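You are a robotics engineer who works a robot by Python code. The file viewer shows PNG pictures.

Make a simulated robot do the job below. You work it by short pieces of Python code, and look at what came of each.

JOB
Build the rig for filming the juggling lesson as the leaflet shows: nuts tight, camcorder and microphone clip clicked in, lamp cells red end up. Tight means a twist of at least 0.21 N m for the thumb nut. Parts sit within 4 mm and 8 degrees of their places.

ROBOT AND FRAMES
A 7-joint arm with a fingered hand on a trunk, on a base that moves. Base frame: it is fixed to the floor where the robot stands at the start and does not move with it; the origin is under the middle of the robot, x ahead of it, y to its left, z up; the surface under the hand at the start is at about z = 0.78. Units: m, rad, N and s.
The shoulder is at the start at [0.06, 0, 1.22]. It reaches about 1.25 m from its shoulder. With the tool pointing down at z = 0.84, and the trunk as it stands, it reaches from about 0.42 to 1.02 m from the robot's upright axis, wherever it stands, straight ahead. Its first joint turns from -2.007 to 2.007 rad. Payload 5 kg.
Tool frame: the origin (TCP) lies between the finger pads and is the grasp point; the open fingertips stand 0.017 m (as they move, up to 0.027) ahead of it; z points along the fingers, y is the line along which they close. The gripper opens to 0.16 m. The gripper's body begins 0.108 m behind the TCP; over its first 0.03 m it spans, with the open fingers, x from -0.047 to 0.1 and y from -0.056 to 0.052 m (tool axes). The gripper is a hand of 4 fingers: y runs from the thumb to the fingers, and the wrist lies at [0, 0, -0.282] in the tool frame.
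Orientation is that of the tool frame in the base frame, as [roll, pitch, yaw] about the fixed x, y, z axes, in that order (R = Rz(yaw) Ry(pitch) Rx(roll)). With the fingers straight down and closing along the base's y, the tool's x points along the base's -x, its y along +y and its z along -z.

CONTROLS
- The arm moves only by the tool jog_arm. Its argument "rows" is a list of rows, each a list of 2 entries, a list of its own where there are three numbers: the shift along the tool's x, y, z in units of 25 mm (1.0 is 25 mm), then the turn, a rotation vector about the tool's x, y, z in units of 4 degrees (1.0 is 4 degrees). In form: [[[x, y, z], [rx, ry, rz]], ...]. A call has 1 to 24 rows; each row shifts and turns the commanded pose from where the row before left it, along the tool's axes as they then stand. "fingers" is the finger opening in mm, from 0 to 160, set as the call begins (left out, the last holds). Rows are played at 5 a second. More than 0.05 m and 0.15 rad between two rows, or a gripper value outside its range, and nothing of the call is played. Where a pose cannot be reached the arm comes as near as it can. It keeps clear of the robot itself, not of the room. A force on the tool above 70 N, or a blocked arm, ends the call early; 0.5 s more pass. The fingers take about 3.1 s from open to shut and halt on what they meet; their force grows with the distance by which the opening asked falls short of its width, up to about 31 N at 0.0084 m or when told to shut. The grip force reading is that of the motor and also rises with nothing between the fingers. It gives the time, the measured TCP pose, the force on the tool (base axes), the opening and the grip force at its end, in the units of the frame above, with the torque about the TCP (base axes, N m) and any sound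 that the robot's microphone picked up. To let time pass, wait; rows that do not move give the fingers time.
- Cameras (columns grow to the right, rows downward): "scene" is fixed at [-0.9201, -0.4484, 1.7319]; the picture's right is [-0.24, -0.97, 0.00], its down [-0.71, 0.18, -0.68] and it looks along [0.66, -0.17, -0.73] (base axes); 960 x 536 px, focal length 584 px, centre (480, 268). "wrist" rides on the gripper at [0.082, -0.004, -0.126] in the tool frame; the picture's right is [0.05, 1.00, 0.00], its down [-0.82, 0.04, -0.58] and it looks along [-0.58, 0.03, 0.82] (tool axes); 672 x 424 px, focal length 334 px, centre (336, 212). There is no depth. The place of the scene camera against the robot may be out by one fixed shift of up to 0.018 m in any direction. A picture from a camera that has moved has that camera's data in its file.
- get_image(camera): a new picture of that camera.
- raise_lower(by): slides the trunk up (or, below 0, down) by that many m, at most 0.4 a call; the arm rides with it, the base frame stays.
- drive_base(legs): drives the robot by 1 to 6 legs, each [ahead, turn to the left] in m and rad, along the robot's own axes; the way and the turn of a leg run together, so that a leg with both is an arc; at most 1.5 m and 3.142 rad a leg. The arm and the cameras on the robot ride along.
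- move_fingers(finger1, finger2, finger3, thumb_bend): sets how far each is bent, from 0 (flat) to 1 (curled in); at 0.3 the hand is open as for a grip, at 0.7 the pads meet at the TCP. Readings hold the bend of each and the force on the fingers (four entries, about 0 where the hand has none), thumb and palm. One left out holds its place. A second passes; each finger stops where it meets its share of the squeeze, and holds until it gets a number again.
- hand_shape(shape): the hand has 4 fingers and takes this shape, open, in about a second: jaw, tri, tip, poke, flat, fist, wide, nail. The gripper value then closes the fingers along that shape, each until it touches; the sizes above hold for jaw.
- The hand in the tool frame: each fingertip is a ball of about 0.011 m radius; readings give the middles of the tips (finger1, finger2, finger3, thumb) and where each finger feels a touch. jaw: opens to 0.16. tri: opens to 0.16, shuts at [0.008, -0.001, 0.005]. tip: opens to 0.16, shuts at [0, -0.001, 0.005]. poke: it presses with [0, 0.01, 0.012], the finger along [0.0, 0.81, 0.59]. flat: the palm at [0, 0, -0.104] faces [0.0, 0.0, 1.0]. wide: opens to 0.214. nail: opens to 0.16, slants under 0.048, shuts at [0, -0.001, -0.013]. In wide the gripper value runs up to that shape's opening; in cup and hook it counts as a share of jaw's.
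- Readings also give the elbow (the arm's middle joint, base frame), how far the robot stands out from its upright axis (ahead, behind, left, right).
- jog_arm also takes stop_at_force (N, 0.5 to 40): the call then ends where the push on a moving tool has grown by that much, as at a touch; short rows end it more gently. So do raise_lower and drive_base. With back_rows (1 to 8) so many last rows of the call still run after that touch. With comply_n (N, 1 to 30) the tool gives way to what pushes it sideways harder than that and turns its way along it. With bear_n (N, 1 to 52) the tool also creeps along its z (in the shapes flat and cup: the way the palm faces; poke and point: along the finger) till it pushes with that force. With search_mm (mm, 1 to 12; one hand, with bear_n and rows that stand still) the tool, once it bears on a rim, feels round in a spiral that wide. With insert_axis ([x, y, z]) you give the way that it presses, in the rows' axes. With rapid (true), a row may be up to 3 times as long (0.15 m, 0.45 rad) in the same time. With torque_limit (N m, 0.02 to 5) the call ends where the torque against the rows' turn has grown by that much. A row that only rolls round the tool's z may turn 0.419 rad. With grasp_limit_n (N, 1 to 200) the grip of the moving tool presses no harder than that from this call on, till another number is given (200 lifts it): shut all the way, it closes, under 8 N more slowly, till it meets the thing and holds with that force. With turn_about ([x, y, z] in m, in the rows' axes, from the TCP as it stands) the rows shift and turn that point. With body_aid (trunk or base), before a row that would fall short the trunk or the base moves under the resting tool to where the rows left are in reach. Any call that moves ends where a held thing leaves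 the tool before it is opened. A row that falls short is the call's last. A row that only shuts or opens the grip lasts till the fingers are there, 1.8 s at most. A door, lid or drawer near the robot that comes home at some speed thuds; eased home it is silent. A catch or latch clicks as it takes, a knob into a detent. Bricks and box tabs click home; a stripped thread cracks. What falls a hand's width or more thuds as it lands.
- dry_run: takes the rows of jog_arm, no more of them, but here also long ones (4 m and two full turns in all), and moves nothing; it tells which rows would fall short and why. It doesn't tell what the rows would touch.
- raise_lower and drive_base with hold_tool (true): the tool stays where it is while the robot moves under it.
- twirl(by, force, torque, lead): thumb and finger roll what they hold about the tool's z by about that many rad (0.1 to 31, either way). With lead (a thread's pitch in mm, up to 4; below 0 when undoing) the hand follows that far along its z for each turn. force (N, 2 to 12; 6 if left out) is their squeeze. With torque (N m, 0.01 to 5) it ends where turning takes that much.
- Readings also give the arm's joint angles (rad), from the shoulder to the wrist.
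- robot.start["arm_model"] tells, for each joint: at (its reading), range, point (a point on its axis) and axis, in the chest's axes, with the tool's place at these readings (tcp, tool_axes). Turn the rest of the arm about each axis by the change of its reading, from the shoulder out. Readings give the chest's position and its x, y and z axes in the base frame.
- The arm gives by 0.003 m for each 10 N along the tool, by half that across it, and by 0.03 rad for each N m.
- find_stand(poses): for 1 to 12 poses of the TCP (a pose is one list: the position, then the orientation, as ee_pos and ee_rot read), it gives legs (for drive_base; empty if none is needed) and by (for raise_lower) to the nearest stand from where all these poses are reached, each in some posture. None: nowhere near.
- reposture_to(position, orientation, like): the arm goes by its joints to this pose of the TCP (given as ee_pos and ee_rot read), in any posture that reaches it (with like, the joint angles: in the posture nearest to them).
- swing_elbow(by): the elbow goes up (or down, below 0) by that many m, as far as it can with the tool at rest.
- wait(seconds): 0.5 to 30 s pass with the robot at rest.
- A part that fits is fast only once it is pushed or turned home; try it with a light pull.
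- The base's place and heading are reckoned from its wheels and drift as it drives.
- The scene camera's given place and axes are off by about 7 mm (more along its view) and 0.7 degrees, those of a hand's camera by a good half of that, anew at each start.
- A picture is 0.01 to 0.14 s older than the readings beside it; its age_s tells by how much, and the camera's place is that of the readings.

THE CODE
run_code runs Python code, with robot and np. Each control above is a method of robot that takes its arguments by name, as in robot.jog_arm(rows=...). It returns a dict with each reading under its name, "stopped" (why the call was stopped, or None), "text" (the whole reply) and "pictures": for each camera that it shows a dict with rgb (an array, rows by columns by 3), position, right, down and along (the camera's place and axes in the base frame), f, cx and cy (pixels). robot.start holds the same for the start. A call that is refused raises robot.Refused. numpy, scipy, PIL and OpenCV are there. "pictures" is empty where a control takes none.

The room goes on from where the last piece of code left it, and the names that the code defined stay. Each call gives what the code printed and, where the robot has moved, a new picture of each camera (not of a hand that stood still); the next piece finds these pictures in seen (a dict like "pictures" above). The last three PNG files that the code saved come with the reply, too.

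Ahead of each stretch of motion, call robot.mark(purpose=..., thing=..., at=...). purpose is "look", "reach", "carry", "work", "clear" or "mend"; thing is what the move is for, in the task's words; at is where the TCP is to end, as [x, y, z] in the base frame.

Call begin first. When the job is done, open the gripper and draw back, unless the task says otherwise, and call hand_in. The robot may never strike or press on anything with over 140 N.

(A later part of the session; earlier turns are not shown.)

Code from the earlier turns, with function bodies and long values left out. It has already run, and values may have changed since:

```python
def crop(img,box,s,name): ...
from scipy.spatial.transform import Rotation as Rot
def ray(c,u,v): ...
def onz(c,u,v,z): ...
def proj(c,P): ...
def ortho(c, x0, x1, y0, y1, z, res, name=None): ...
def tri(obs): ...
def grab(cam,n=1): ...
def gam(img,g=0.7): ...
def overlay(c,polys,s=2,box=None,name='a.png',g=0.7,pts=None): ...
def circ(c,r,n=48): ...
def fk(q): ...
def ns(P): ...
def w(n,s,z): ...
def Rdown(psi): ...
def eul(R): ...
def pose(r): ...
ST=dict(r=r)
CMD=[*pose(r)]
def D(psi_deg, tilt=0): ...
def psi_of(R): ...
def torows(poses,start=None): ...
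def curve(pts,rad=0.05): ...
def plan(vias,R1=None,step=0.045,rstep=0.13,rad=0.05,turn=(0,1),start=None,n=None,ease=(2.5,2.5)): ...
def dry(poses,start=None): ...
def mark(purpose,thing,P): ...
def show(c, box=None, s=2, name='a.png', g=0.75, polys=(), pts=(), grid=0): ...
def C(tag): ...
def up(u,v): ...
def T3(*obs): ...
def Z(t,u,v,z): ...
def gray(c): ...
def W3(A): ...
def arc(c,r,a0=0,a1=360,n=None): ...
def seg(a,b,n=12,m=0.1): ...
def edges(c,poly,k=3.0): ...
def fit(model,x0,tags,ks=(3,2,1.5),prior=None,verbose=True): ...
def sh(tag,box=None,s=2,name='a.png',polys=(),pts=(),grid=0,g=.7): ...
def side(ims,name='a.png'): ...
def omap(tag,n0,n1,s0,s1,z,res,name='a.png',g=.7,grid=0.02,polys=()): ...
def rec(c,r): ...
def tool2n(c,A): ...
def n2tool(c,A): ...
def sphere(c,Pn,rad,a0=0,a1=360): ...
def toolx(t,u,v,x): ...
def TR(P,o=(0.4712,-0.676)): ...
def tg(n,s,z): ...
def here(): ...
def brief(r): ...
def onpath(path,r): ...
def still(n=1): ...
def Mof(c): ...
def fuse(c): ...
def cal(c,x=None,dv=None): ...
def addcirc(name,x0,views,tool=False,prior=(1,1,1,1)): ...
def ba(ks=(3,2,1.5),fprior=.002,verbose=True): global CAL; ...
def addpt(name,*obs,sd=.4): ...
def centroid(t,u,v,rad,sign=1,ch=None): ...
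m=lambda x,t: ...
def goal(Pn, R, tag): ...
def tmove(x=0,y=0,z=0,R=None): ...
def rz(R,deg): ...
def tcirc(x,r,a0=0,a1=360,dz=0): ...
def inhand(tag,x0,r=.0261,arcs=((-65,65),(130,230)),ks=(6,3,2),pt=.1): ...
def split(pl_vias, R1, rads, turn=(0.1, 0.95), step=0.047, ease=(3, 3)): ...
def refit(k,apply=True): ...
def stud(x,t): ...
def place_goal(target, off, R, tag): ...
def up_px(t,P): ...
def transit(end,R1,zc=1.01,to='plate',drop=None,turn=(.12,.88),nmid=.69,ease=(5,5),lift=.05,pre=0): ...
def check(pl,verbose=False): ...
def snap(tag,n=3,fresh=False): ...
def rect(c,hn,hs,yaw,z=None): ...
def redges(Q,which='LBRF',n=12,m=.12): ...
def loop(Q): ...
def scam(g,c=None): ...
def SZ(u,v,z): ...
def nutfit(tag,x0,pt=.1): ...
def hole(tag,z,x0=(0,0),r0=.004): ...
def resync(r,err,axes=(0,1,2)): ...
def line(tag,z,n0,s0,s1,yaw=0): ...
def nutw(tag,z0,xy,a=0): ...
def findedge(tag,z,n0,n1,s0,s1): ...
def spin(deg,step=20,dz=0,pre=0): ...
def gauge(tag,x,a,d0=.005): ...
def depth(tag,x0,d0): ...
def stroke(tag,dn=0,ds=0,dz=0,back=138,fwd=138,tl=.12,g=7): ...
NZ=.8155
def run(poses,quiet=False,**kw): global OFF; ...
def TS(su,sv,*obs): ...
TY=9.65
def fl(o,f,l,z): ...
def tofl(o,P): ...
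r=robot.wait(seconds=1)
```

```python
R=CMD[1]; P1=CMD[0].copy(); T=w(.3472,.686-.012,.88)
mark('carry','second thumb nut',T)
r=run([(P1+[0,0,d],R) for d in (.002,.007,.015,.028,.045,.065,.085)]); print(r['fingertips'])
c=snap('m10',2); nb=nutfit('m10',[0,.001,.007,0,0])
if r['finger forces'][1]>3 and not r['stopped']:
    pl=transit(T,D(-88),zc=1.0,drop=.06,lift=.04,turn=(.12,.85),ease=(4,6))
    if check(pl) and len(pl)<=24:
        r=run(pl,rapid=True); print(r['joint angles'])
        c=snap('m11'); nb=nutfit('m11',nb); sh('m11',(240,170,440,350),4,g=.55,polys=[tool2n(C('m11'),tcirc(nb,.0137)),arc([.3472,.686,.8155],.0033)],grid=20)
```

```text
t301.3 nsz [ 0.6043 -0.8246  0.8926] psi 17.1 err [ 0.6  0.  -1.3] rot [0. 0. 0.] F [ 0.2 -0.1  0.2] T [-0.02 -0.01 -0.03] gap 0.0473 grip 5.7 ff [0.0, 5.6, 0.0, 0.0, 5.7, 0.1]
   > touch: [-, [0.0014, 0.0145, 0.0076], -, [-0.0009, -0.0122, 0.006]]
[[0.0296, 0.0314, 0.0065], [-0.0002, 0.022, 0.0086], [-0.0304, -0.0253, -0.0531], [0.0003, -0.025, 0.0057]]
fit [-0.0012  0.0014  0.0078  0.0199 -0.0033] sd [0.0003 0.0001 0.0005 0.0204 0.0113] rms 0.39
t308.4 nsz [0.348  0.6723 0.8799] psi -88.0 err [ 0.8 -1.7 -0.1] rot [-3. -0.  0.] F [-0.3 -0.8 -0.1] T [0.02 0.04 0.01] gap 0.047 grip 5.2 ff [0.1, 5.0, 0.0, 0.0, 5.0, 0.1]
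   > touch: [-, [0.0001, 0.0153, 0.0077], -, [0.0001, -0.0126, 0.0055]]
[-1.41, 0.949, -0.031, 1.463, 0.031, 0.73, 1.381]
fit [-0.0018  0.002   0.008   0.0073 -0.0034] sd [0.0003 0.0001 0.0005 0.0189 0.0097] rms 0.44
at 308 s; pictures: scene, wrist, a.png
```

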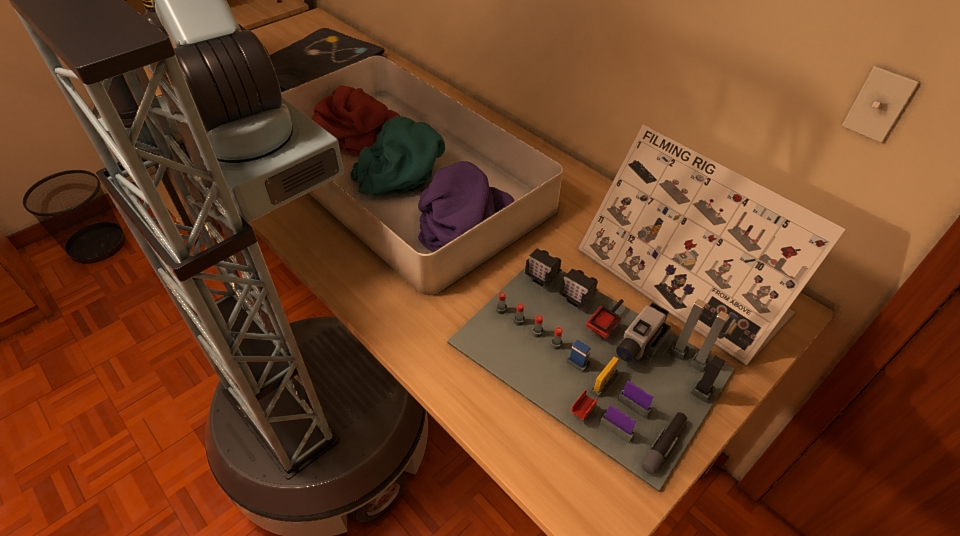

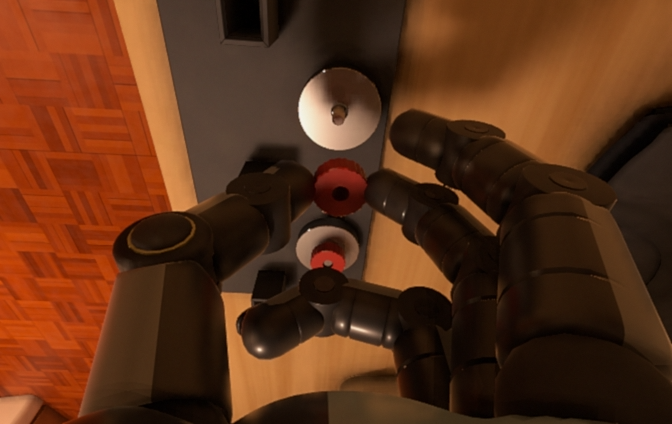

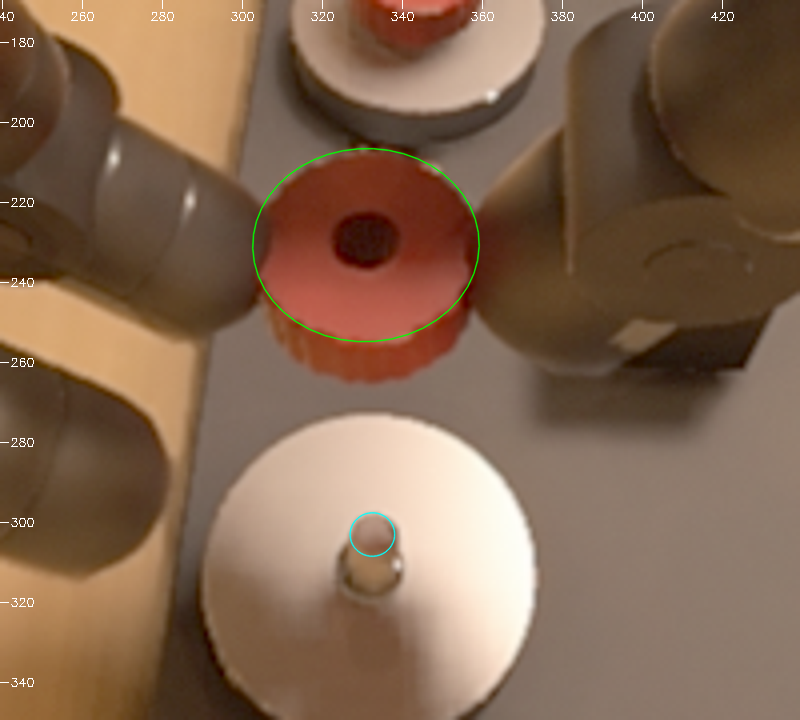

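```python
h=hole('m11',.007,(-.001,.002))
st=fit(lambda x,t:[arc([x[0],x[1],.8155],x[2],180,360),arc([x[0],x[1],.8003],x[3],20,160)],[.3472,.686,.0035,.0053],['m11'],ks=(2,1.5))
dk5=fit(lambda x,t:[arc([x[0],x[1],.8003],x[2],20,160)],[st[0],st[1],.026],['m11'],ks=(4,2),prior=[1,1,.0001])
P,R=place_goal([st[0],st[1],.8205],[h[0],h[1],.0213],D(-88),'m11')
r=run(plan([P+[0,0,.008],P],R,step=.015,rad=.01,ease=(1,2)))
c=snap('m12',2); h=hole('m12',.007,h[:2])
dk=fit(lambda x,t:[arc([x[0],x[1],.8003],x[2],20,160)],[st[0],st[1],.026],['m12'],ks=(5,3,2),prior=[1,1,.0001])
e=n2tool(C('m12'),[st[0]+dk[0]-dk5[0],st[1]+dk[1]-dk5[1],.8155]); print('stud in tool',e)
if np.hypot(*(e[:2]-h[:2]))<.003:
    P=tmove(x=e[0]-h[0],y=e[1]-h[1])
    r=run([(P-[0,0,d],R) for d in (.001,.003,.005,.007,.009,.011,.013,.015)],stop_at_force=3)
c=snap('m13',2); sh('m13',(260,170,420,300),4,g=.55);
```

```text
fit [-0.0012  0.002   0.0041] sd [0. 0. 0.] rms 0.10
fit [0.3469 0.6863 0.0035 0.0045] sd [0.0001 0.0002 0.0001 0.0002] rms 0.27
fit [0.3481 0.6864 0.026 ] sd [0.0001 0.0002 0.0001] rms 0.28
t309.6 nsz [0.3453 0.6884 0.841 ] psi -87.8 err [ 0.4 -1.7 -1.5] rot [-2.  3. -4.] F [ 0.   0.2 -0.7] T [-0.01 -0.    0.  ] gap 0.047 grip 4.9 ff [0.1, 4.9, 0.0, 0.0, 5.1, 0.0]
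   > touch: [-, [0.0007, 0.0143, 0.0064], -, [0.001, -0.0118, 0.0059]]
fit [-0.0012  0.002   0.0041] sd [0. 0. 0.] rms 0.10
fit [0.3479 0.6868 0.026 ] sd [0.0001 0.0002 0.0001] rms 0.43
stud in tool [-0.0014  0.0017  0.0263]
t311.9 nsz [0.3461 0.6883 0.8291] psi -87.8 err [ 1.5 -1.7 -1.5] rot [-4.  3. -4.] F [ 0.4 -2.8  0.2] T [-0.04 -0.03  0.03] gap 0.0469 grip 5.8 ff [0.0, 6.4, 0.1, 0.1, 5.2, 0.0]
   > touch: [-, [0.0005, 0.014, 0.0084], -, [-0.0006, -0.0123, 0.006]]
   > stopped in row 8: the force on the tool changed by as much as was asked; the commanded pose now lies on the row's line, as far along as the tool got
at 312 s; pictures: scene, wrist, a.png
```

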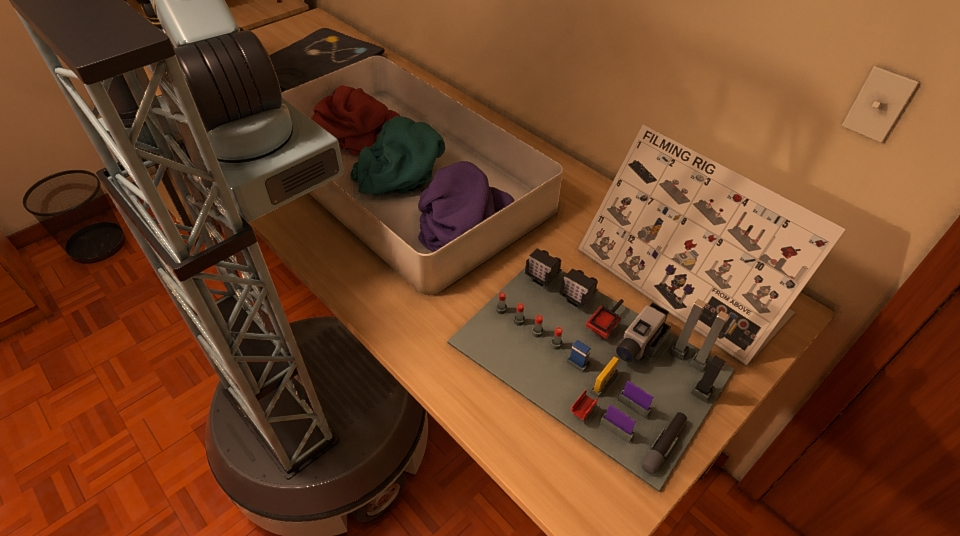

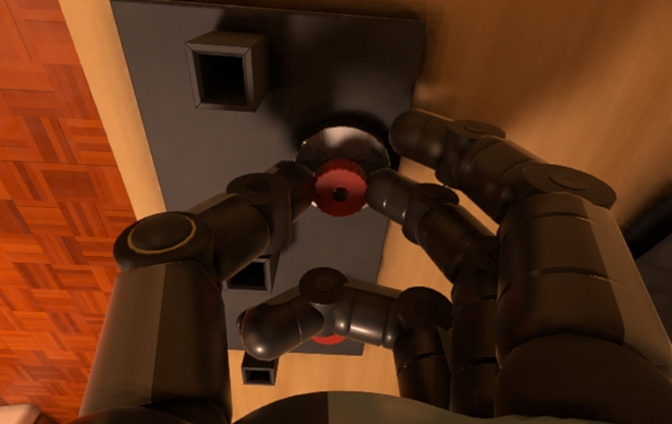

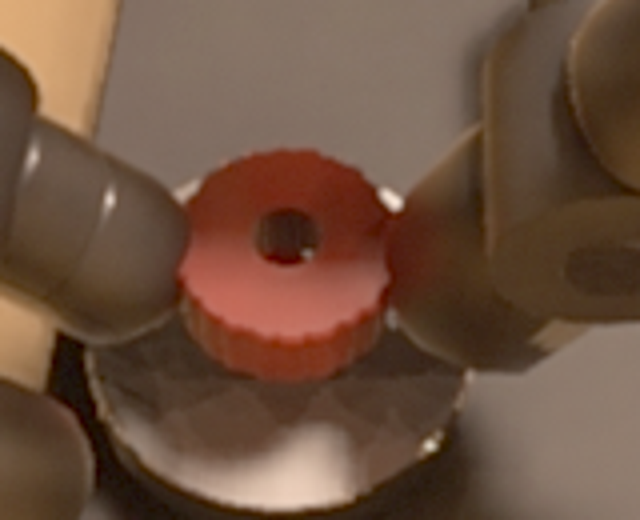

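```python
mark('work','second thumb nut',w(.3472,.6865,.8245))
P=tmove(x=-.0016,y=.002)
r=run([(CMD[0],CMD[1])]+[(P,CMD[1])]*12,fingers=35,grasp_limit_n=200); print(r['fingertips'],r['bend'],r['shape'])
c=snap('m14',2); xh,dp=depth('m14',np.array([.347,.6865,.822]),.0068); print(dp,xh,n2tool(C('m14'),xh)); sh('m14',(260,170,420,300),4,g=.55);
```

```text
t315.7 nsz [0.3464 0.6862 0.8295] psi -87.8 err [-0.3 -2.2 -1.1] rot [-2.  3. -4.] F [ 0.7 -0.   0.5] T [0.03 0.02 0.02] gap 0.0353 grip 0.1 ff [0.0, 0.0, 0.0, 0.0, 0.1, 0.0]
   > mean force: [0.15, -0.17, -0.18]
[[0.0302, 0.1239, -0.0143], [0.0001, 0.0285, 0.0062], [-0.0301, 0.1251, -0.0148], [-0.0007, -0.0301, 0.0042]] [0.02, 0.61, 0.01, 0.61] tip
0.006939275647644911 [0.3467 0.6859 0.822 ] [-0.0001  0.0009  0.0072]
at 316 s; pictures: scene, wrist, a.png
```

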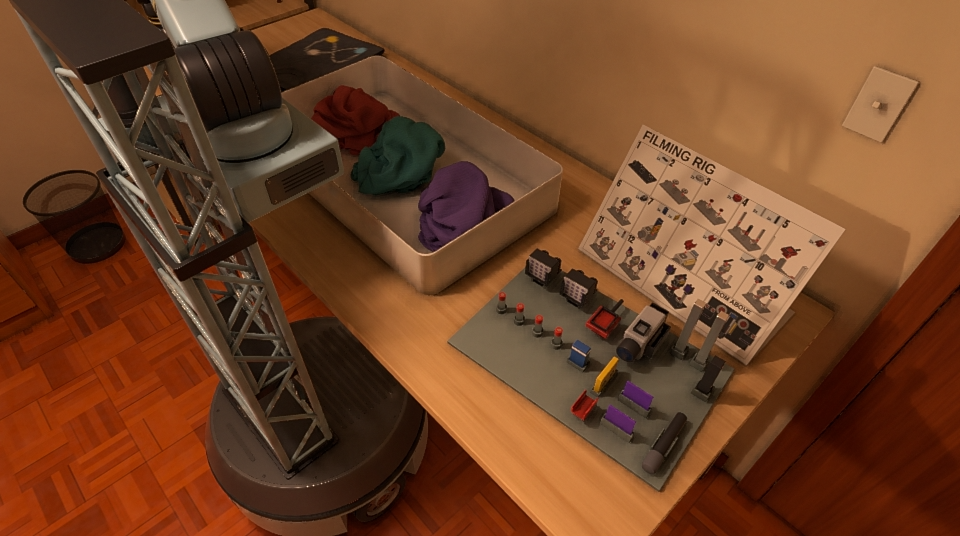

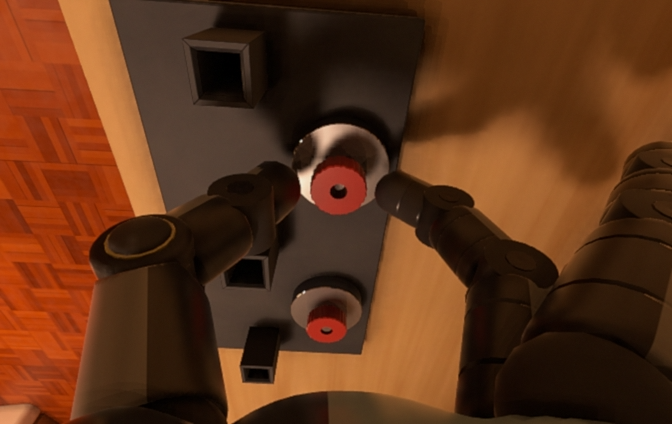

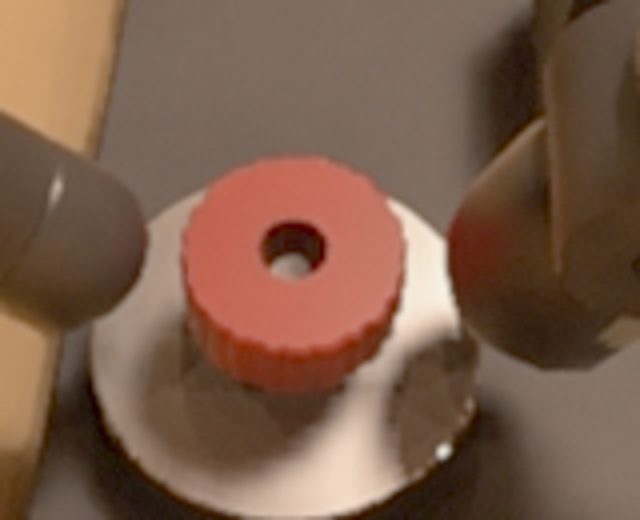

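```python
P=CMD[0]+w(.0007,0,-.005)
r=run([(P,CMD[1])]+[(P,R_) for _,R_ in spin(103,step=22)])
r=run(spin(-160,step=22,pre=1),fingers=0,grasp_limit_n=7,torque_limit=.13)
def rep(i):
    global dp,xh
    print('   ',[l for l in ST['r']['text'].split('\n') if l.startswith(('touch','sound'))])
    snap('ns',2); xh,dp=depth('ns',np.array([.347,.6862,NZ+dp]),dp-.00055); print('    depth %.2f'%(dp*1e3),xh,n2tool(C('ns'),xh))
rep(0)
for i in range(1,4):
    if r['stopped'] or np.hypot(*r['contact_force'][:2])>5: break
    r=stroke('s%d'%i,dz=-.0003,back=160,fwd=160,tl=.13); rep(i)
sh('ns',(260,170,420,290),4,g=.55);
```

```text
t317.6 nsz [0.3466 0.6877 0.8247] psi 15.2 err [-0.8 -0.7 -0.9] rot [-0. -6. -4.] F [-0.1 -0.2  1. ] T [ 0.02 -0.    0.01] gap 0.0353 grip 0.1 ff [0.1, 0.0, 0.1, 0.1, 0.0, 0.0]
t320.7 nsz [0.3457 0.6871 0.8236] psi -145.2 err [-1.7 -1.4 -2. ] rot [-1.  1.  4.] F [ 0.3 -2.1 -0.8] T [ 0.   -0.04  0.03] gap 0.0224 grip 6.6 ff [0.0, 7.1, 0.0, 0.0, 5.3, 0.0]
   > touch: [-, [0.0013, 0.0135, 0.0062], -, [-0.0013, -0.0128, 0.0044]]
    ['touch: [-, [0.0013, 0.0135, 0.0062], -, [-0.0013, -0.0128, 0.0044]]']
    depth 5.74 [0.3461 0.6863 0.8224] [0.0002 0.0011 0.0015]
s1 t327 [0.346  0.6863 0.8242] psi -145 F [-1.5 -2.5 -0.5] Tz 0.06 gap 0.0212 ff [0.0, 7.2, 0.0, 0.0, 6.2]
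    ['touch: [-, [0.0025, 0.0133, 0.0068], -, [0.0001, -0.0137, 0.004]]']
    depth 5.08 [0.3461 0.6865 0.8212] [0.001  0.0007 0.0022]
s2 t333 [0.3461 0.6865 0.8239] psi -145 F [-1.7 -0.1  0.6] Tz 0.03 gap 0.022 ff [0.0, 6.2, 0.0, 0.1, 6.7]
    ['touch: [-, [-0.0003, 0.0129, 0.0072], -, [0.0016, -0.015, 0.0034]]']
    depth 4.51 [0.3451 0.6863 0.8206] [-0.0004  0.      0.003 ]
s3 t340 [0.3457 0.6871 0.8229] psi -145 F [-2.2 -1.7  0.4] Tz 0.0 gap 0.023 ff [0.0, 6.6, 0.2, 0.0, 5.8]
    ['touch: [-, [0.0002, 0.014, 0.0061], -, [-0.0008, -0.0132, 0.0038]]']
    depth 4.14 [0.3456 0.6861 0.82  ] [-0.0001  0.0011  0.003 ]
at 340 s; pictures: scene, wrist, a.png
```

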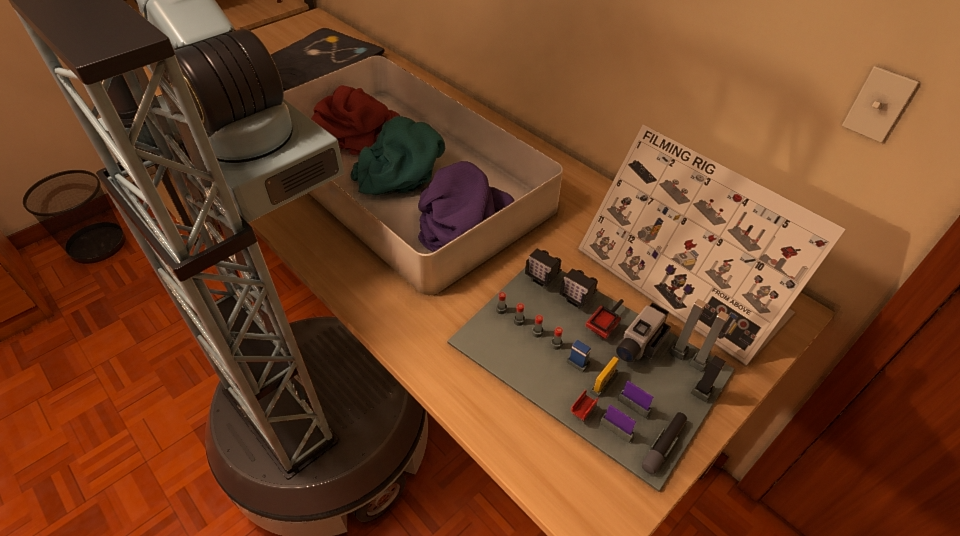

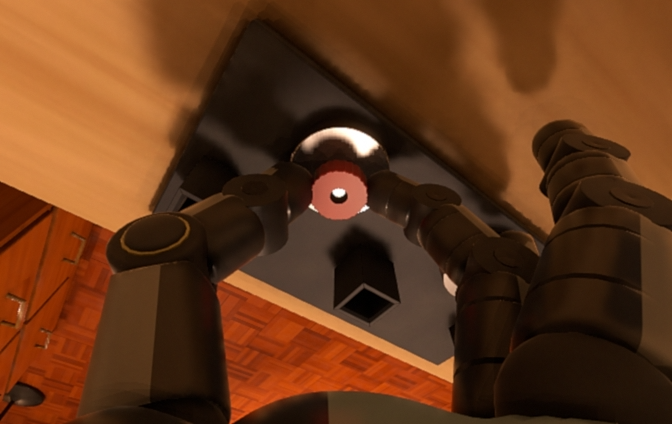

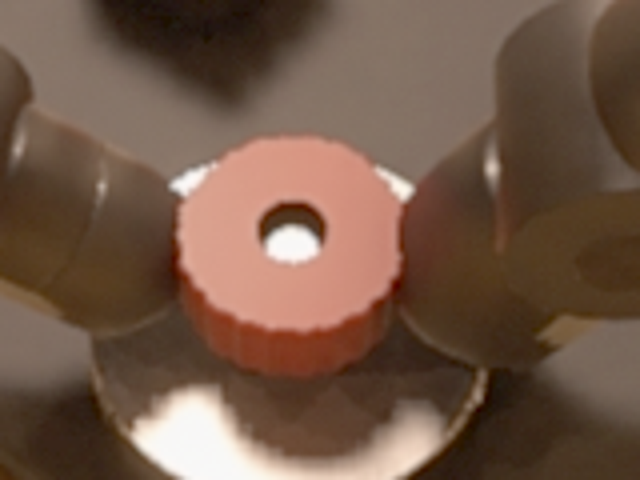

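```python
for i in range(4,12):
    r=stroke('s%d'%i,dn=-.0004*(i==4),ds=-.0004*(i==4),back=160,fwd=160,tl=.11); rep(i)
    if r['stopped'] or np.hypot(*r['contact_force'][:2])>5 or r['wrist_torque'][2]>.085 or dp<.0011 or r['finger_gap']<.018: break
sh('ns',(260,170,420,290),4,g=.55);
```

```text
s4 t346 [0.345  0.6857 0.8229] psi -145 F [-1.7 -0.1  0. ] Tz 0.04 gap 0.0232 ff [0.0, 5.5, 0.0, 0.0, 6.5]
    ['touch: [-, [0.001, 0.0124, 0.0058], -, [-0.0006, -0.0136, 0.0042]]']
    depth 3.57 [0.3458 0.6863 0.8196] [0.0004 0.0006 0.0032]
s5 t353 [0.3461 0.6867 0.8234] psi -145 F [-1.2  0.2  0.1] Tz 0.02 gap 0.0221 ff [0.0, 5.2, 0.0, 0.0, 6.7]
    ['touch: [-, [0.0012, 0.0129, 0.0065], -, [-0.0006, -0.0137, 0.0043]]']
    depth 2.91 [0.3464 0.6865 0.8191] [-0.0001  0.0004  0.0042]
s6 t359 [0.3455 0.6864 0.8231] psi -145 F [-2.1 -1.9 -0.4] Tz 0.02 gap 0.022 ff [0.0, 7.0, 0.0, 0.0, 6.2]
    ['touch: [-, [0.0008, 0.0142, 0.006], -, [0.0001, -0.0141, 0.0047]]']
    depth 2.29 [0.3461 0.686  0.8184] [0.0006 0.001  0.0049]
s7 t365 [0.346  0.6869 0.8238] psi -145 F [-1.7 -1.9  0.8] Tz 0.03 gap 0.0224 ff [0.1, 6.4, 0.0, 0.1, 6.2]
    ['touch: [-, [-0.0013, 0.0145, 0.0066], -, [0.0008, -0.0136, 0.0044]]']
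    depth 1.45 [0.3462 0.6867 0.8178] [-0.      0.0002  0.0057]
s8 t372 [0.3459 0.6871 0.8237] psi -145 F [-2.9  0.1  0. ] Tz 0.02 gap 0.023 ff [0.0, 5.4, 0.1, 0.1, 7.2]
    ['touch: [-, [0.0004, 0.0136, 0.0058], -, [0.0001, -0.0131, 0.0038]]']
    depth 0.91 [0.3459 0.6867 0.8169] [-0.0002  0.0003  0.0064]
at 372 s; pictures: scene, wrist, a.png
```

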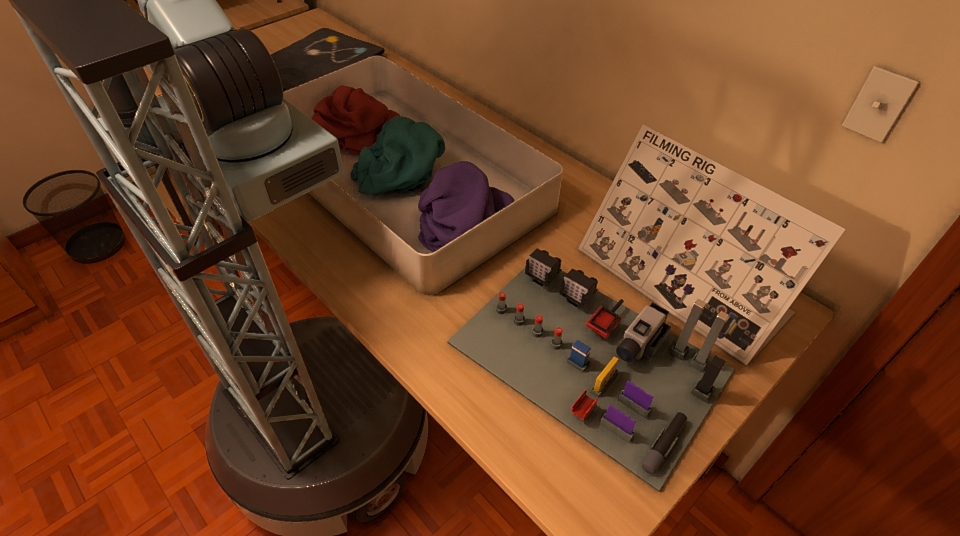

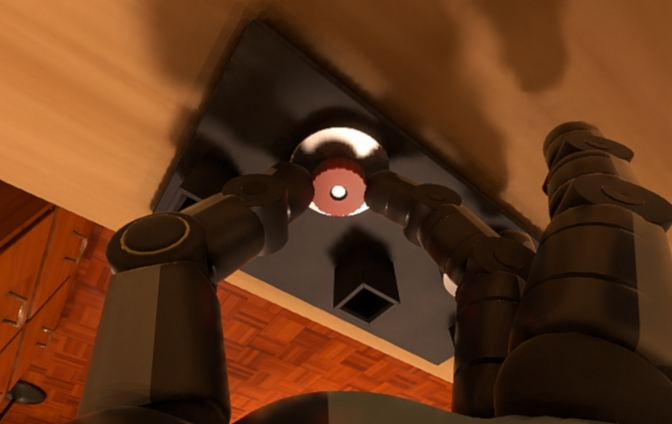

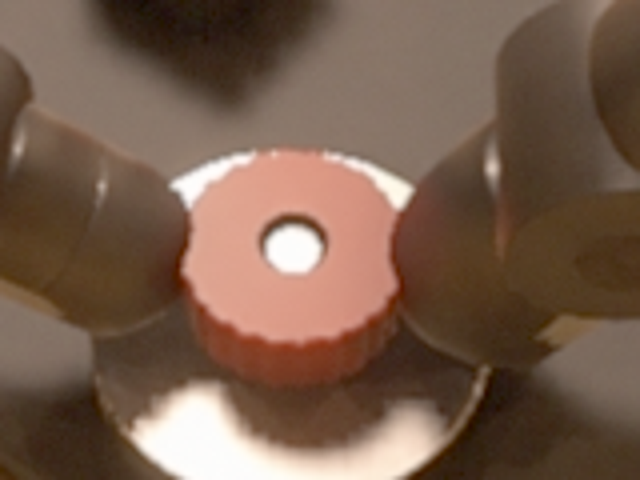

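```python
P=CMD[0]+w(-.0003,0,0)
r=run([(P,R_) for _,R_ in spin(160,step=23,pre=1)],fingers=35,quiet=True)
r=run(still(3),fingers=0,grasp_limit_n=20)
if all(abs(float(t.strip('[] ').split(',')[2]))<.012 for t in __import__('re').findall(r'\[[-0-9., e]+\]',[l for l in r['text'].split('\n') if l.startswith('touch')][0])):
    R=CMD[1].copy(); r=run([(P,rz(R,-a)) for a in np.r_[3,7:161:7]],torque_limit=.26)
    print([r['wrist_torque'][2]]+[robot.wait(seconds=.5)['wrist_torque'][2] for i in range(2)])
snap('ns',2); sh('ns',(260,170,420,290),4,g=.55);
```

```text
t377.1 nsz [0.3459 0.6867 0.8244] psi 15.2 err [-0.8 -1.3 -0.3] rot [ 3. -2. -3.] F [-0.  -0.7 -0.2] T [ 0.03 -0.01 -0.01] gap 0.0221 grip 19.8 ff [0.0, 17.4, 0.1, 0.0, 18.1, 0.0]
   > mean force: [-0.03, -0.09, -0.09]
   > touch: [-, [0.0008, 0.014, 0.0062], -, [-0.0013, -0.0139, 0.0042]]
t381.4 nsz [0.3467 0.6869 0.8233] psi -97.6 err [0. 0. 0.] rot [0. 0. 0.] F [-0.2 -1.5 -0.2] T [0.03 0.01 0.18] gap 0.0221 grip 20.4 ff [0.1, 19.6, 0.0, 0.1, 19.4, 0.1]
   > touch: [-, [-0.0003, 0.0141, 0.0054], -, [0.0009, -0.0135, 0.004]]
   > stopped in row 18: the torque grew by the amount asked; the commanded pose is now the measured one
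[0.18, 0.18, 0.23]
at 382 s; pictures: scene, wrist, a.png
```

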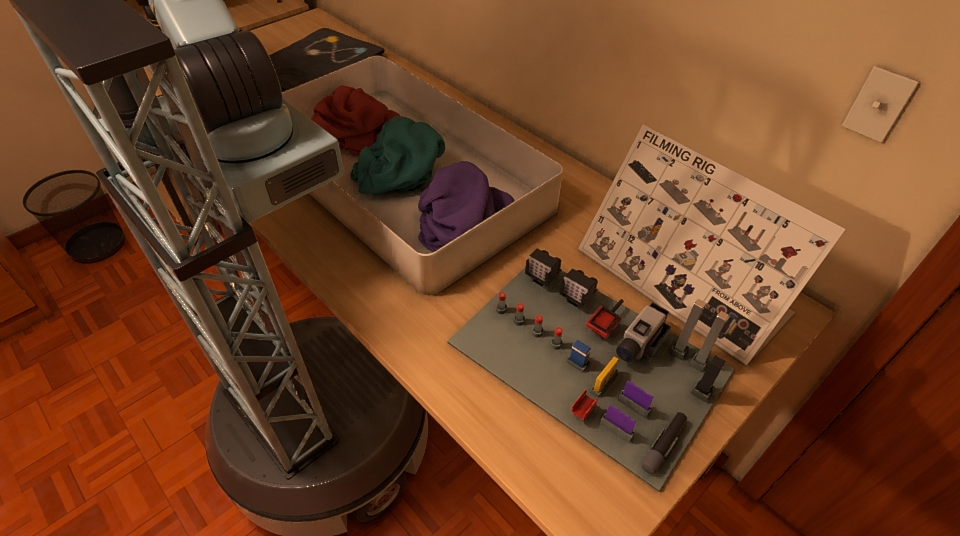

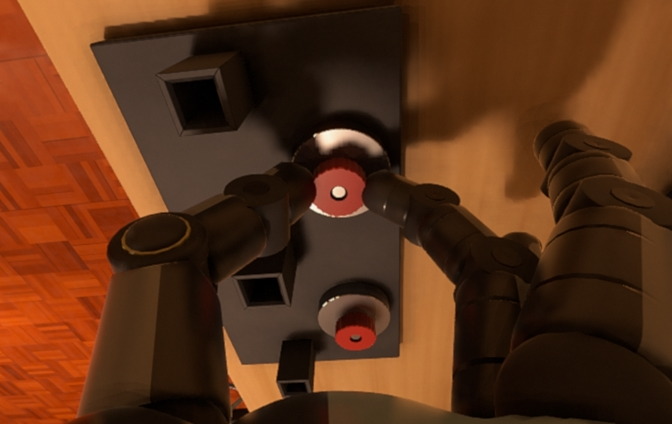

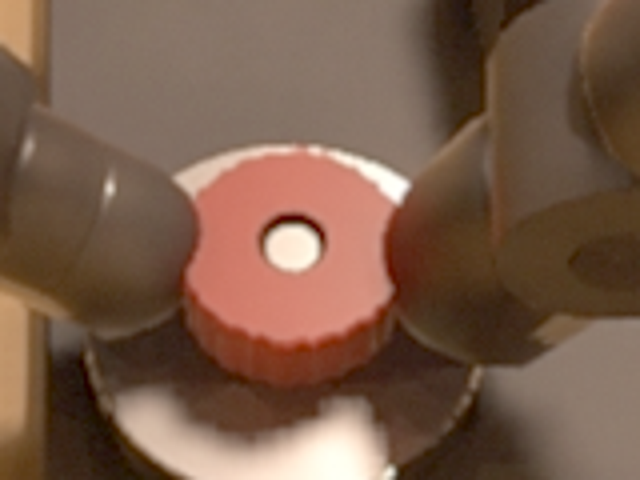

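```python
P=CMD[0].copy(); R=CMD[1].copy()
r=run([(P,rz(R,-a)) for a in np.arange(2.5,46,2.5)],torque_limit=.13)
print([r['wrist_torque'][2]]+[robot.wait(seconds=.5)['wrist_torque'][2] for i in range(3)])
snap('ns',2);
```

```text
t383.6 nsz [0.3466 0.6868 0.8242] psi -103.4 err [0. 0. 0.] rot [0. 0. 0.] F [-0.1 -0.6  1.2] T [-0.01 -0.05  0.19] gap 0.0217 grip 19.9 ff [0.1, 20.5, 0.1, 0.0, 19.4, 0.1]
   > touch: [-, [-0.0005, 0.0141, 0.0062], -, [0.0006, -0.0124, 0.0035]]
   > stopped in row 4: the torque grew by the amount asked; the commanded pose is now the measured one
[0.19, 0.16, 0.21, 0.25]
at 385 s; pictures: scene, wrist
```

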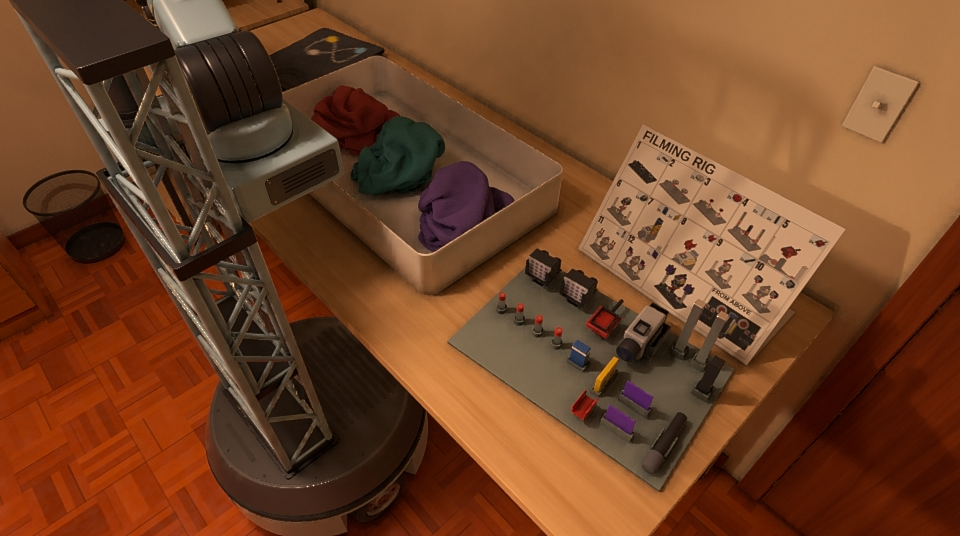

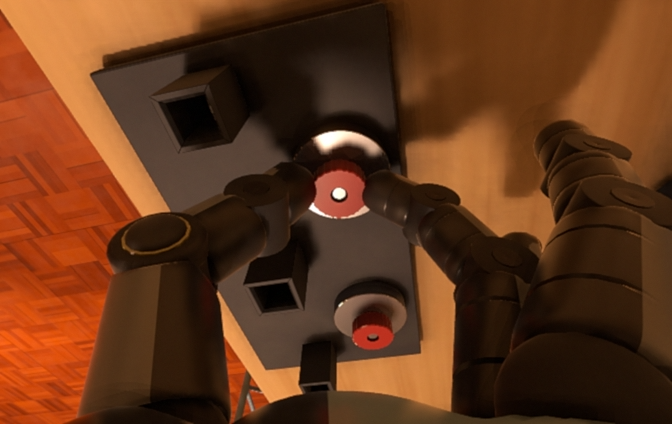

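```python
P=CMD[0].copy(); R=CMD[1].copy()
r=run([(P,rz(R,-a)) for a in np.arange(2,15,2)],torque_limit=.25)
print([r['wrist_torque'][2]]+[robot.wait(seconds=.5)['wrist_torque'][2] for i in range(3)])
```

```text
t387.0 nsz [0.3476 0.6902 0.8243] psi -117.7 err [1.1 3.4 0.1] rot [4. 3. 6.] F [ 0.7  6.8 -0.3] T [ 0.02 -0.01  0.2 ] gap 0.0215 grip 20.1 ff [0.1, 19.1, 0.0, 0.0, 19.3, 0.0]
   > touch: [-, [-0.0018, 0.0138, 0.0063], -, [-0.0009, -0.0131, 0.0041]]
[0.2, 0.21, 0.22, 0.21]
at 388 s; pictures: scene, wrist
```

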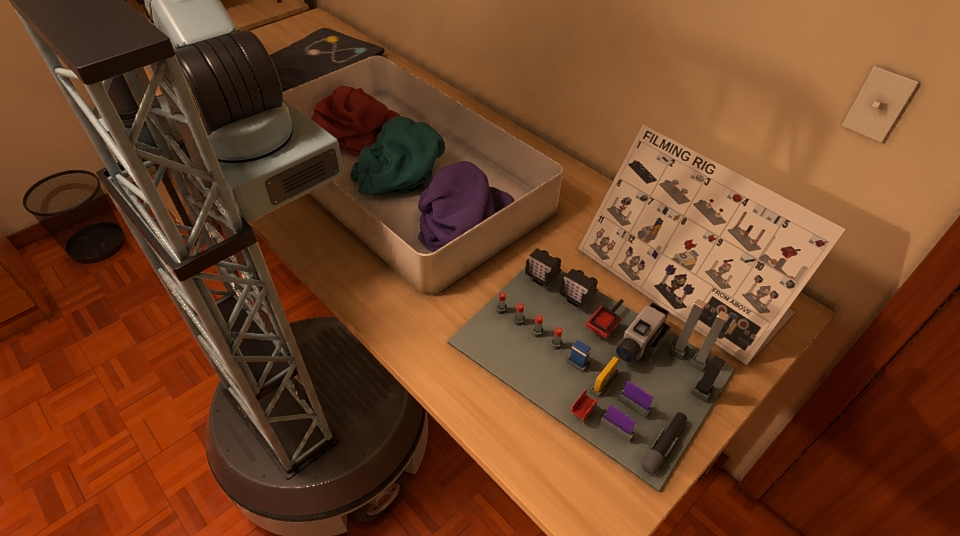

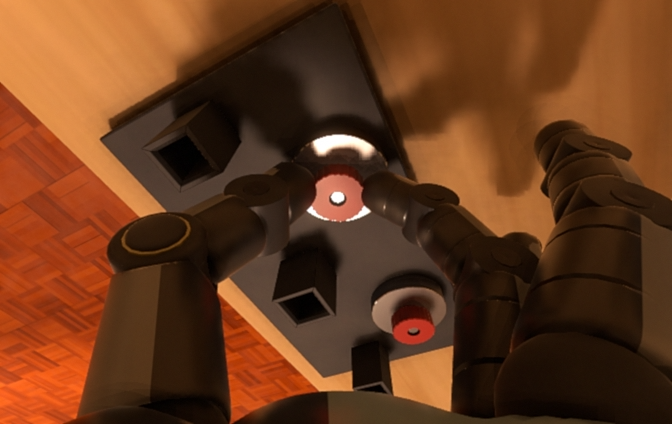

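```python
P=CMD[0].copy()
r=run([(P,R_) for _,R_ in spin(62,step=22,pre=1)],fingers=35)
snap('nq',2); xh,dp=depth('nq',np.array([.346,.6865,.8168]),.001); e=n2tool(C('nq'),xh); print(xh,dp,e)
print('first nut now at',depth('nq',np.array([.349,.5705,.8168]),.001)[0] if False else '', 'plate edge',findedge('nq',.7895,.232,.252,.66,.71))
sh('nq',s=1.3,g=.55);
```

```text
t392.2 nsz [0.3461 0.6883 0.8236] psi -55.5 err [-0.4  1.5 -0.6] rot [-4. -0.  3.] F [ 0.2 -0.  -0.4] T [ 0.02 -0.   -0.01] gap 0.0349 grip 0.1 ff [0.0, 0.1, 0.0, 0.0, 0.0, 0.0]
[0.3464 0.6866 0.8168] 0.0019098445026774751 [-0.0017 -0.0007  0.0065]
first nut now at  plate edge (array([ 0.2424, -0.0062]), np.float64(0.0028))
at 392 s; pictures: scene, wrist, a.png
```

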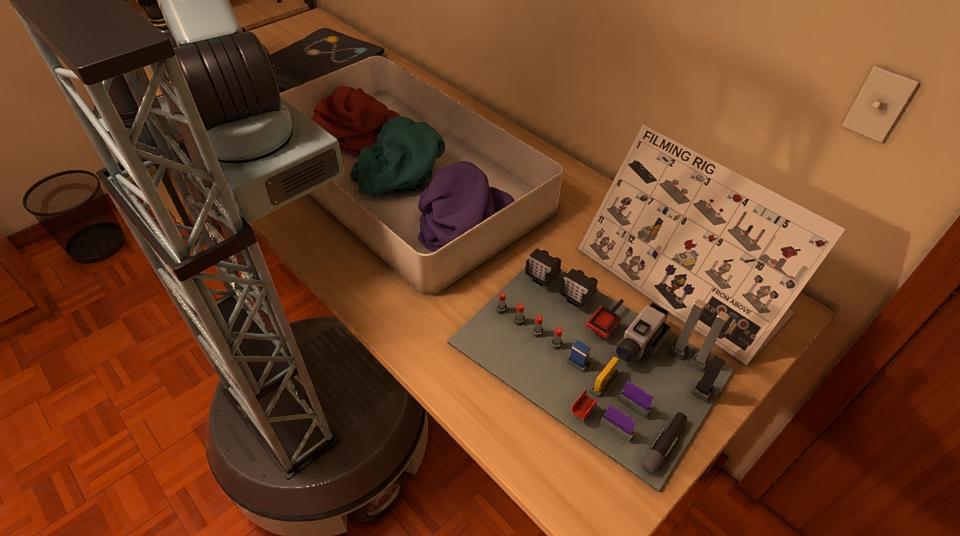

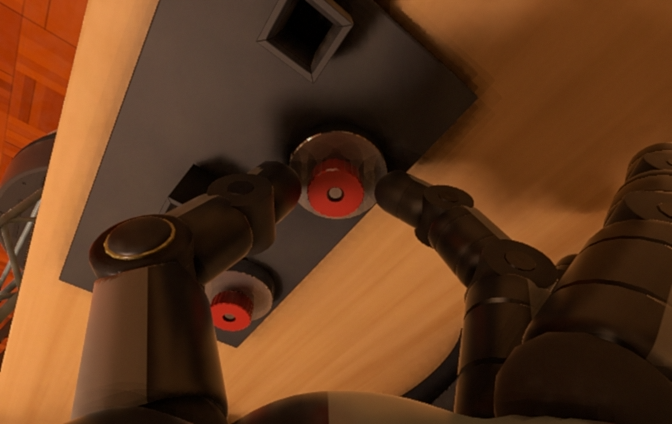

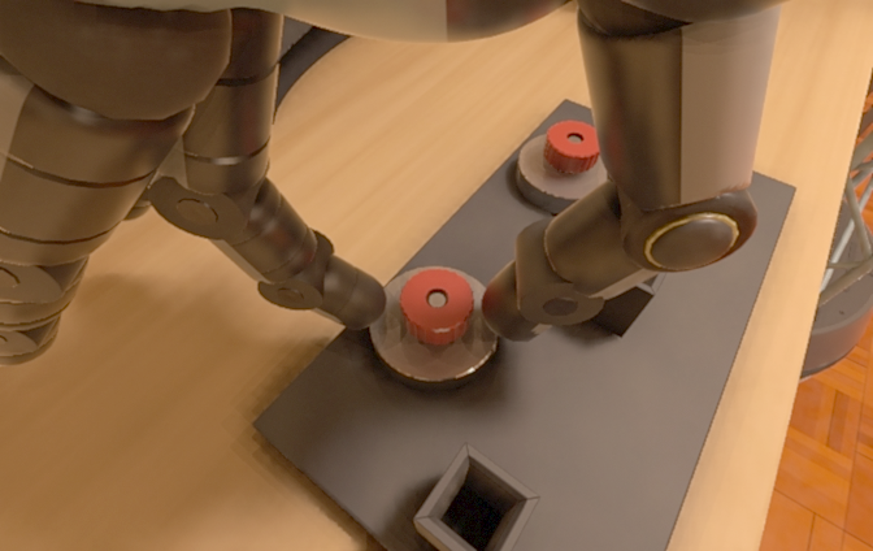

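```python
P=tmove(x=e[0],y=e[1])-[0,0,.0005]; R=CMD[1].copy()
r=run([(P,R)]*2,quiet=True)
r=run(still(3),fingers=0,grasp_limit_n=200)
def tz(n=3): 
    v=[ST['r']['wrist_torque'][2]]+[robot.wait(seconds=.5)['wrist_torque'][2] for i in range(n-1)]; print('   Tz',v,np.mean(v).round(3)); return np.mean(v)
for i in range(3):
    R=CMD[1].copy(); r=run([(P,rz(R,-a)) for a in (2,5,8,11,13)],torque_limit=.45)
    t=tz()
    if t>.28 or r['stopped'] or np.hypot(*r['contact_force'][:2])>5: break
```

```text
t395.1 nsz [0.347  0.6866 0.8225] psi -56.2 err [ 0.1  1.5 -1.2] rot [-6.  1. 15.] F [ 0.5 -0.3  0.3] T [ 0.06 -0.03 -0.14] gap 0.023 grip 30.9 ff [0.0, 27.0, 0.0, 0.0, 27.5, 0.0]
   > mean force: [-0.23, 0.08, 0.06]
   > touch: [-, [0.0003, 0.0132, 0.006], -, [-0.0009, -0.0137, 0.0029]]
t396.4 nsz [0.3469 0.6863 0.8225] psi -68.3 err [-0.1  1.3 -1.2] rot [-7.  0. -1.] F [-0.2  1.3  0.7] T [ 0.08 -0.06  0.36] gap 0.0233 grip 30.8 ff [0.0, 29.2, 0.1, 0.0, 28.9, 0.0]
   > touch: [-, [-0.0009, 0.0134, 0.0056], -, [0.0006, -0.0126, 0.0023]]
   Tz [0.36, 0.31, 0.34] 0.337
at 397 s; pictures: scene, wrist
```

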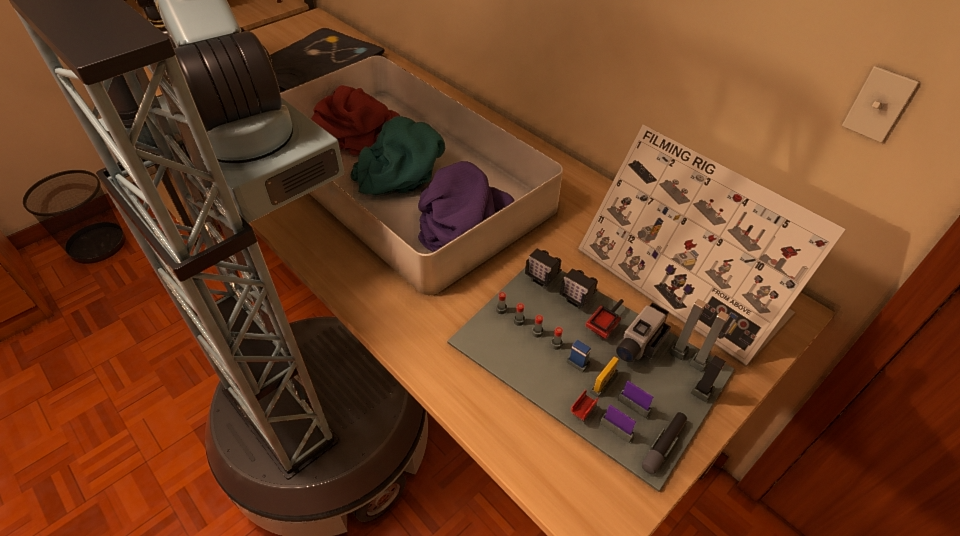

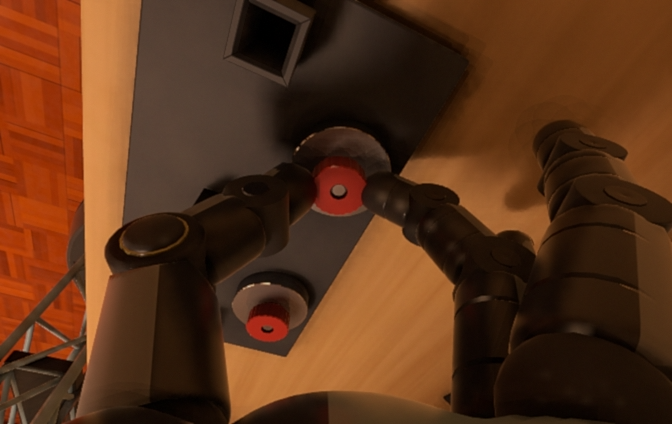

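```python
def vis(tag,Q):  # keep the parts of edges that the fingers do not cover (rough test by picture position)
    return Q
sq=lambda x,which:redges(rect(x[:3],x[3],x[4],x[5]),which)
ims=[]
wh={'m14':'LBRF','nq':'BRF','m13':'LBRF','m12':'LBRF'}
p0=np.mean([Z('m14',*up(*a),.8235) for a in [(183,38),(247,42),(247,107),(194,104)]],0)
SL=fit(lambda x,t:sq(x,wh[t]),[*p0,.0122,.0122,1.3],list(wh),ks=(5,3,1.5),prior=[1,1,.001,1,1,5])
wh={'m0':'LBRF','n10':'LBRF','n11':'LBRF','m14':'LBRF'}
p0=np.mean([Z('m0',*up(*a),.8235) for a in [(345,226),(369,243),(346,262),(322,243)]],0)
SR=fit(lambda x,t:sq(x,wh[t]),[*p0,.0122,.0122,1.3],list(wh),ks=(5,3,1.5),prior=[1,1,.001,1,1,5])
wh={'m0':'BRL','n10':'BRF','n11':'BR'}
SM=fit(lambda x,t:sq(x,wh[t]),[*((SL[:2]+SR[:2])/2),.8235,.0142,.0142,1.3],list(wh),ks=(5,3,1.5),prior=[1,1,.001,1,1,5])
print('line yaw',np.degrees(np.arctan2(SR[0]-SL[0],SL[1]-SR[1])),'spacing',SL[1]-SR[1],(SL[:2]+SR[:2])/2)
side([sh('m14',(SL[:3],50),3.6,None,[loop(rect(SL[:3],*SL[3:])),loop(rect([*SL[:2],SL[2]-.002],.0085,.0085,SL[5]))],g=.45),sh('m0',(SM[:3],45),4,None,[loop(rect(SM[:3],*SM[3:])),loop(rect([*SM[:2],SM[2]-.002],.0105,.0105,SM[5]))],g=.45),sh('n11',(SR[:3],45),4,None,[loop(rect(SR[:3],*SR[3:]))],g=.45)])
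```

```text
fit [0.2953 0.7342 0.8215 0.012  0.0121 1.4119] sd [0.     0.0001 0.0002 0.     0.     0.2184] rms 0.66
fit [0.3025 0.5193 0.8237 0.0109 0.012  2.0384] sd [0.     0.0001 0.0001 0.     0.0001 0.349 ] rms 0.70
fit [0.2995 0.6274 0.8238 0.0128 0.0126 1.5294] sd [0.0001 0.0001 0.0001 0.0001 0.0001 0.3074] rms 0.50
line yaw 1.9358982366565207 spacing 0.2148614091314921 [0.2989 0.6268]
at 397 s; pictures: a.png
```

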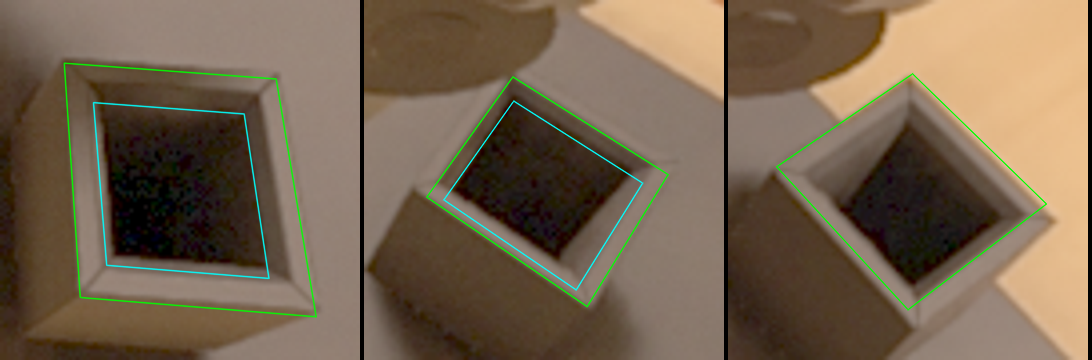

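```python
def plan(vias,R1=None,step=0.045,rstep=0.13,rad=0.05,turn=(0,1),start=None,n=None,ease=(2.5,2.5),yaw=None):
    P0,R0=start or CMD
    R1=R0 if R1 is None else R1
    Cc,s=curve([P0]+list(vias),rad); L=s[-1]; yaw=yaw or 0
    rv=Rot.from_matrix(rz(R0,yaw).T@R1).as_rotvec(); ang=np.linalg.norm(rv)+abs(np.radians(yaw))
    for N in range(n or 1,200):
        k=np.arange(N)+.5
        v=np.minimum(1,np.minimum((k+.25)/max(ease[0],1e-3),(N-k+.25)/max(ease[1],1e-3))); u=np.cumsum(v)/v.sum()
        f=np.clip((u-turn[0])/(turn[1]-turn[0]),0,1)
        if np.diff(np.r_[0,u]).max()*L<=step and np.diff(np.r_[0,f]).max()*ang<=rstep: break
    return [(np.array([np.interp(a*L,s,Cc[:,j]) for j in range(3)]),rz(R0,yaw*b)@Rot.from_rotvec(rv*b).as_matrix()) for a,b in zip(u,f)]
def j7(P,psi):  # rough last-joint angle (deg) for a tool-down pose
    q=ns(P); az=np.degrees(np.arctan2(q[1]+.093,q[0]-.244)); return -(psi-az+90)
def transit(end,R1,zc=1.01,to='plate',drop=None,turn=(.12,.88),nmid=.69,ease=(5,5),lift=.05,pre=0,via=None):
    a=ns(CMD[0]); e=ns(end)
    mid=[w(nmid,-.36,zc+.005),w(nmid,.19,zc+.005)]
    if to!='plate': mid=mid[::-1]
    vias=[w(a[0],a[1],max(zc,a[2]+lift+.02))]+mid
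    rads=[min(.14,max(.01,vias[0][2]-a[2]-lift)),.25,.25]
    if via is not None: vias+=[via]; rads+=[.1]
    if drop: vias+=[w(e[0],e[1],max(zc,e[2]+drop))]; rads+=[drop]
    # choose the way round that keeps the last joint in range
    p0=psi_of(CMD[1]); q7=np.degrees(ST['r']['joint angles'][6]); p0+=360*round((j7(CMD[0],p0)-q7)/360)
    p1=psi_of(R1); best=min([p1-360,p1,p1+360],key=lambda p_:abs(j7(end,p_)+15))
    print('yaw %.0f, j7 %.0f -> %.0f'%(best-p0,q7,j7(end,best)))
    return still(pre)+plan(vias+[end],R1,step=.14,rstep=.4,rad=rads,turn=turn,n=24-pre,ease=ease,yaw=best-p0)
def go(pl,**kw):
    assert len(pl)<=24 and check(pl); r=run(pl,rapid=True,**kw); print('   joints',r['joint angles']); return r
P=CMD[0].copy(); R=CMD[1].copy()
mark('clear','second thumb nut',P+[0,0,.035])
r=run([(P,R)]+[(P+[0,0,d],R) for d in (.005,.018,.035)],fingers=36,quiet=True)
PA=np.array([.695,-.7904,.936]); T=w(PA[0],PA[1],.985)
mark('reach','first lamp post',T)
r=go(transit(T,D(TY+90),zc=1.02,to='tray',drop=.03,lift=.02,turn=(.05,.85),ease=(4,6),nmid=.67),fingers=30)
c=snap('a0'); sh('a0',(150,130,520,380),2.8,grid=20,polys=[loop(rect(PA,.008,.008,TY))]);
```

```text
yaw -192, j7 63 -> 113
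t405.6 nsz [ 0.6815 -0.7952  0.9794] psi 99.1 err [-13.5  -4.8  -5.6] rot [-4. -1.  9.] F [ 0.3 -0.4  0.2] T [0.01 0.02 0.  ] gap 0.0311 grip 0.1 ff [0.0, 0.0, 0.1, 0.0, 0.0, 0.0]
   joints [0.654, 1.061, -0.775, 1.25, 0.744, 1.119, 1.545]
at 406 s; pictures: scene, wrist, a.png
```

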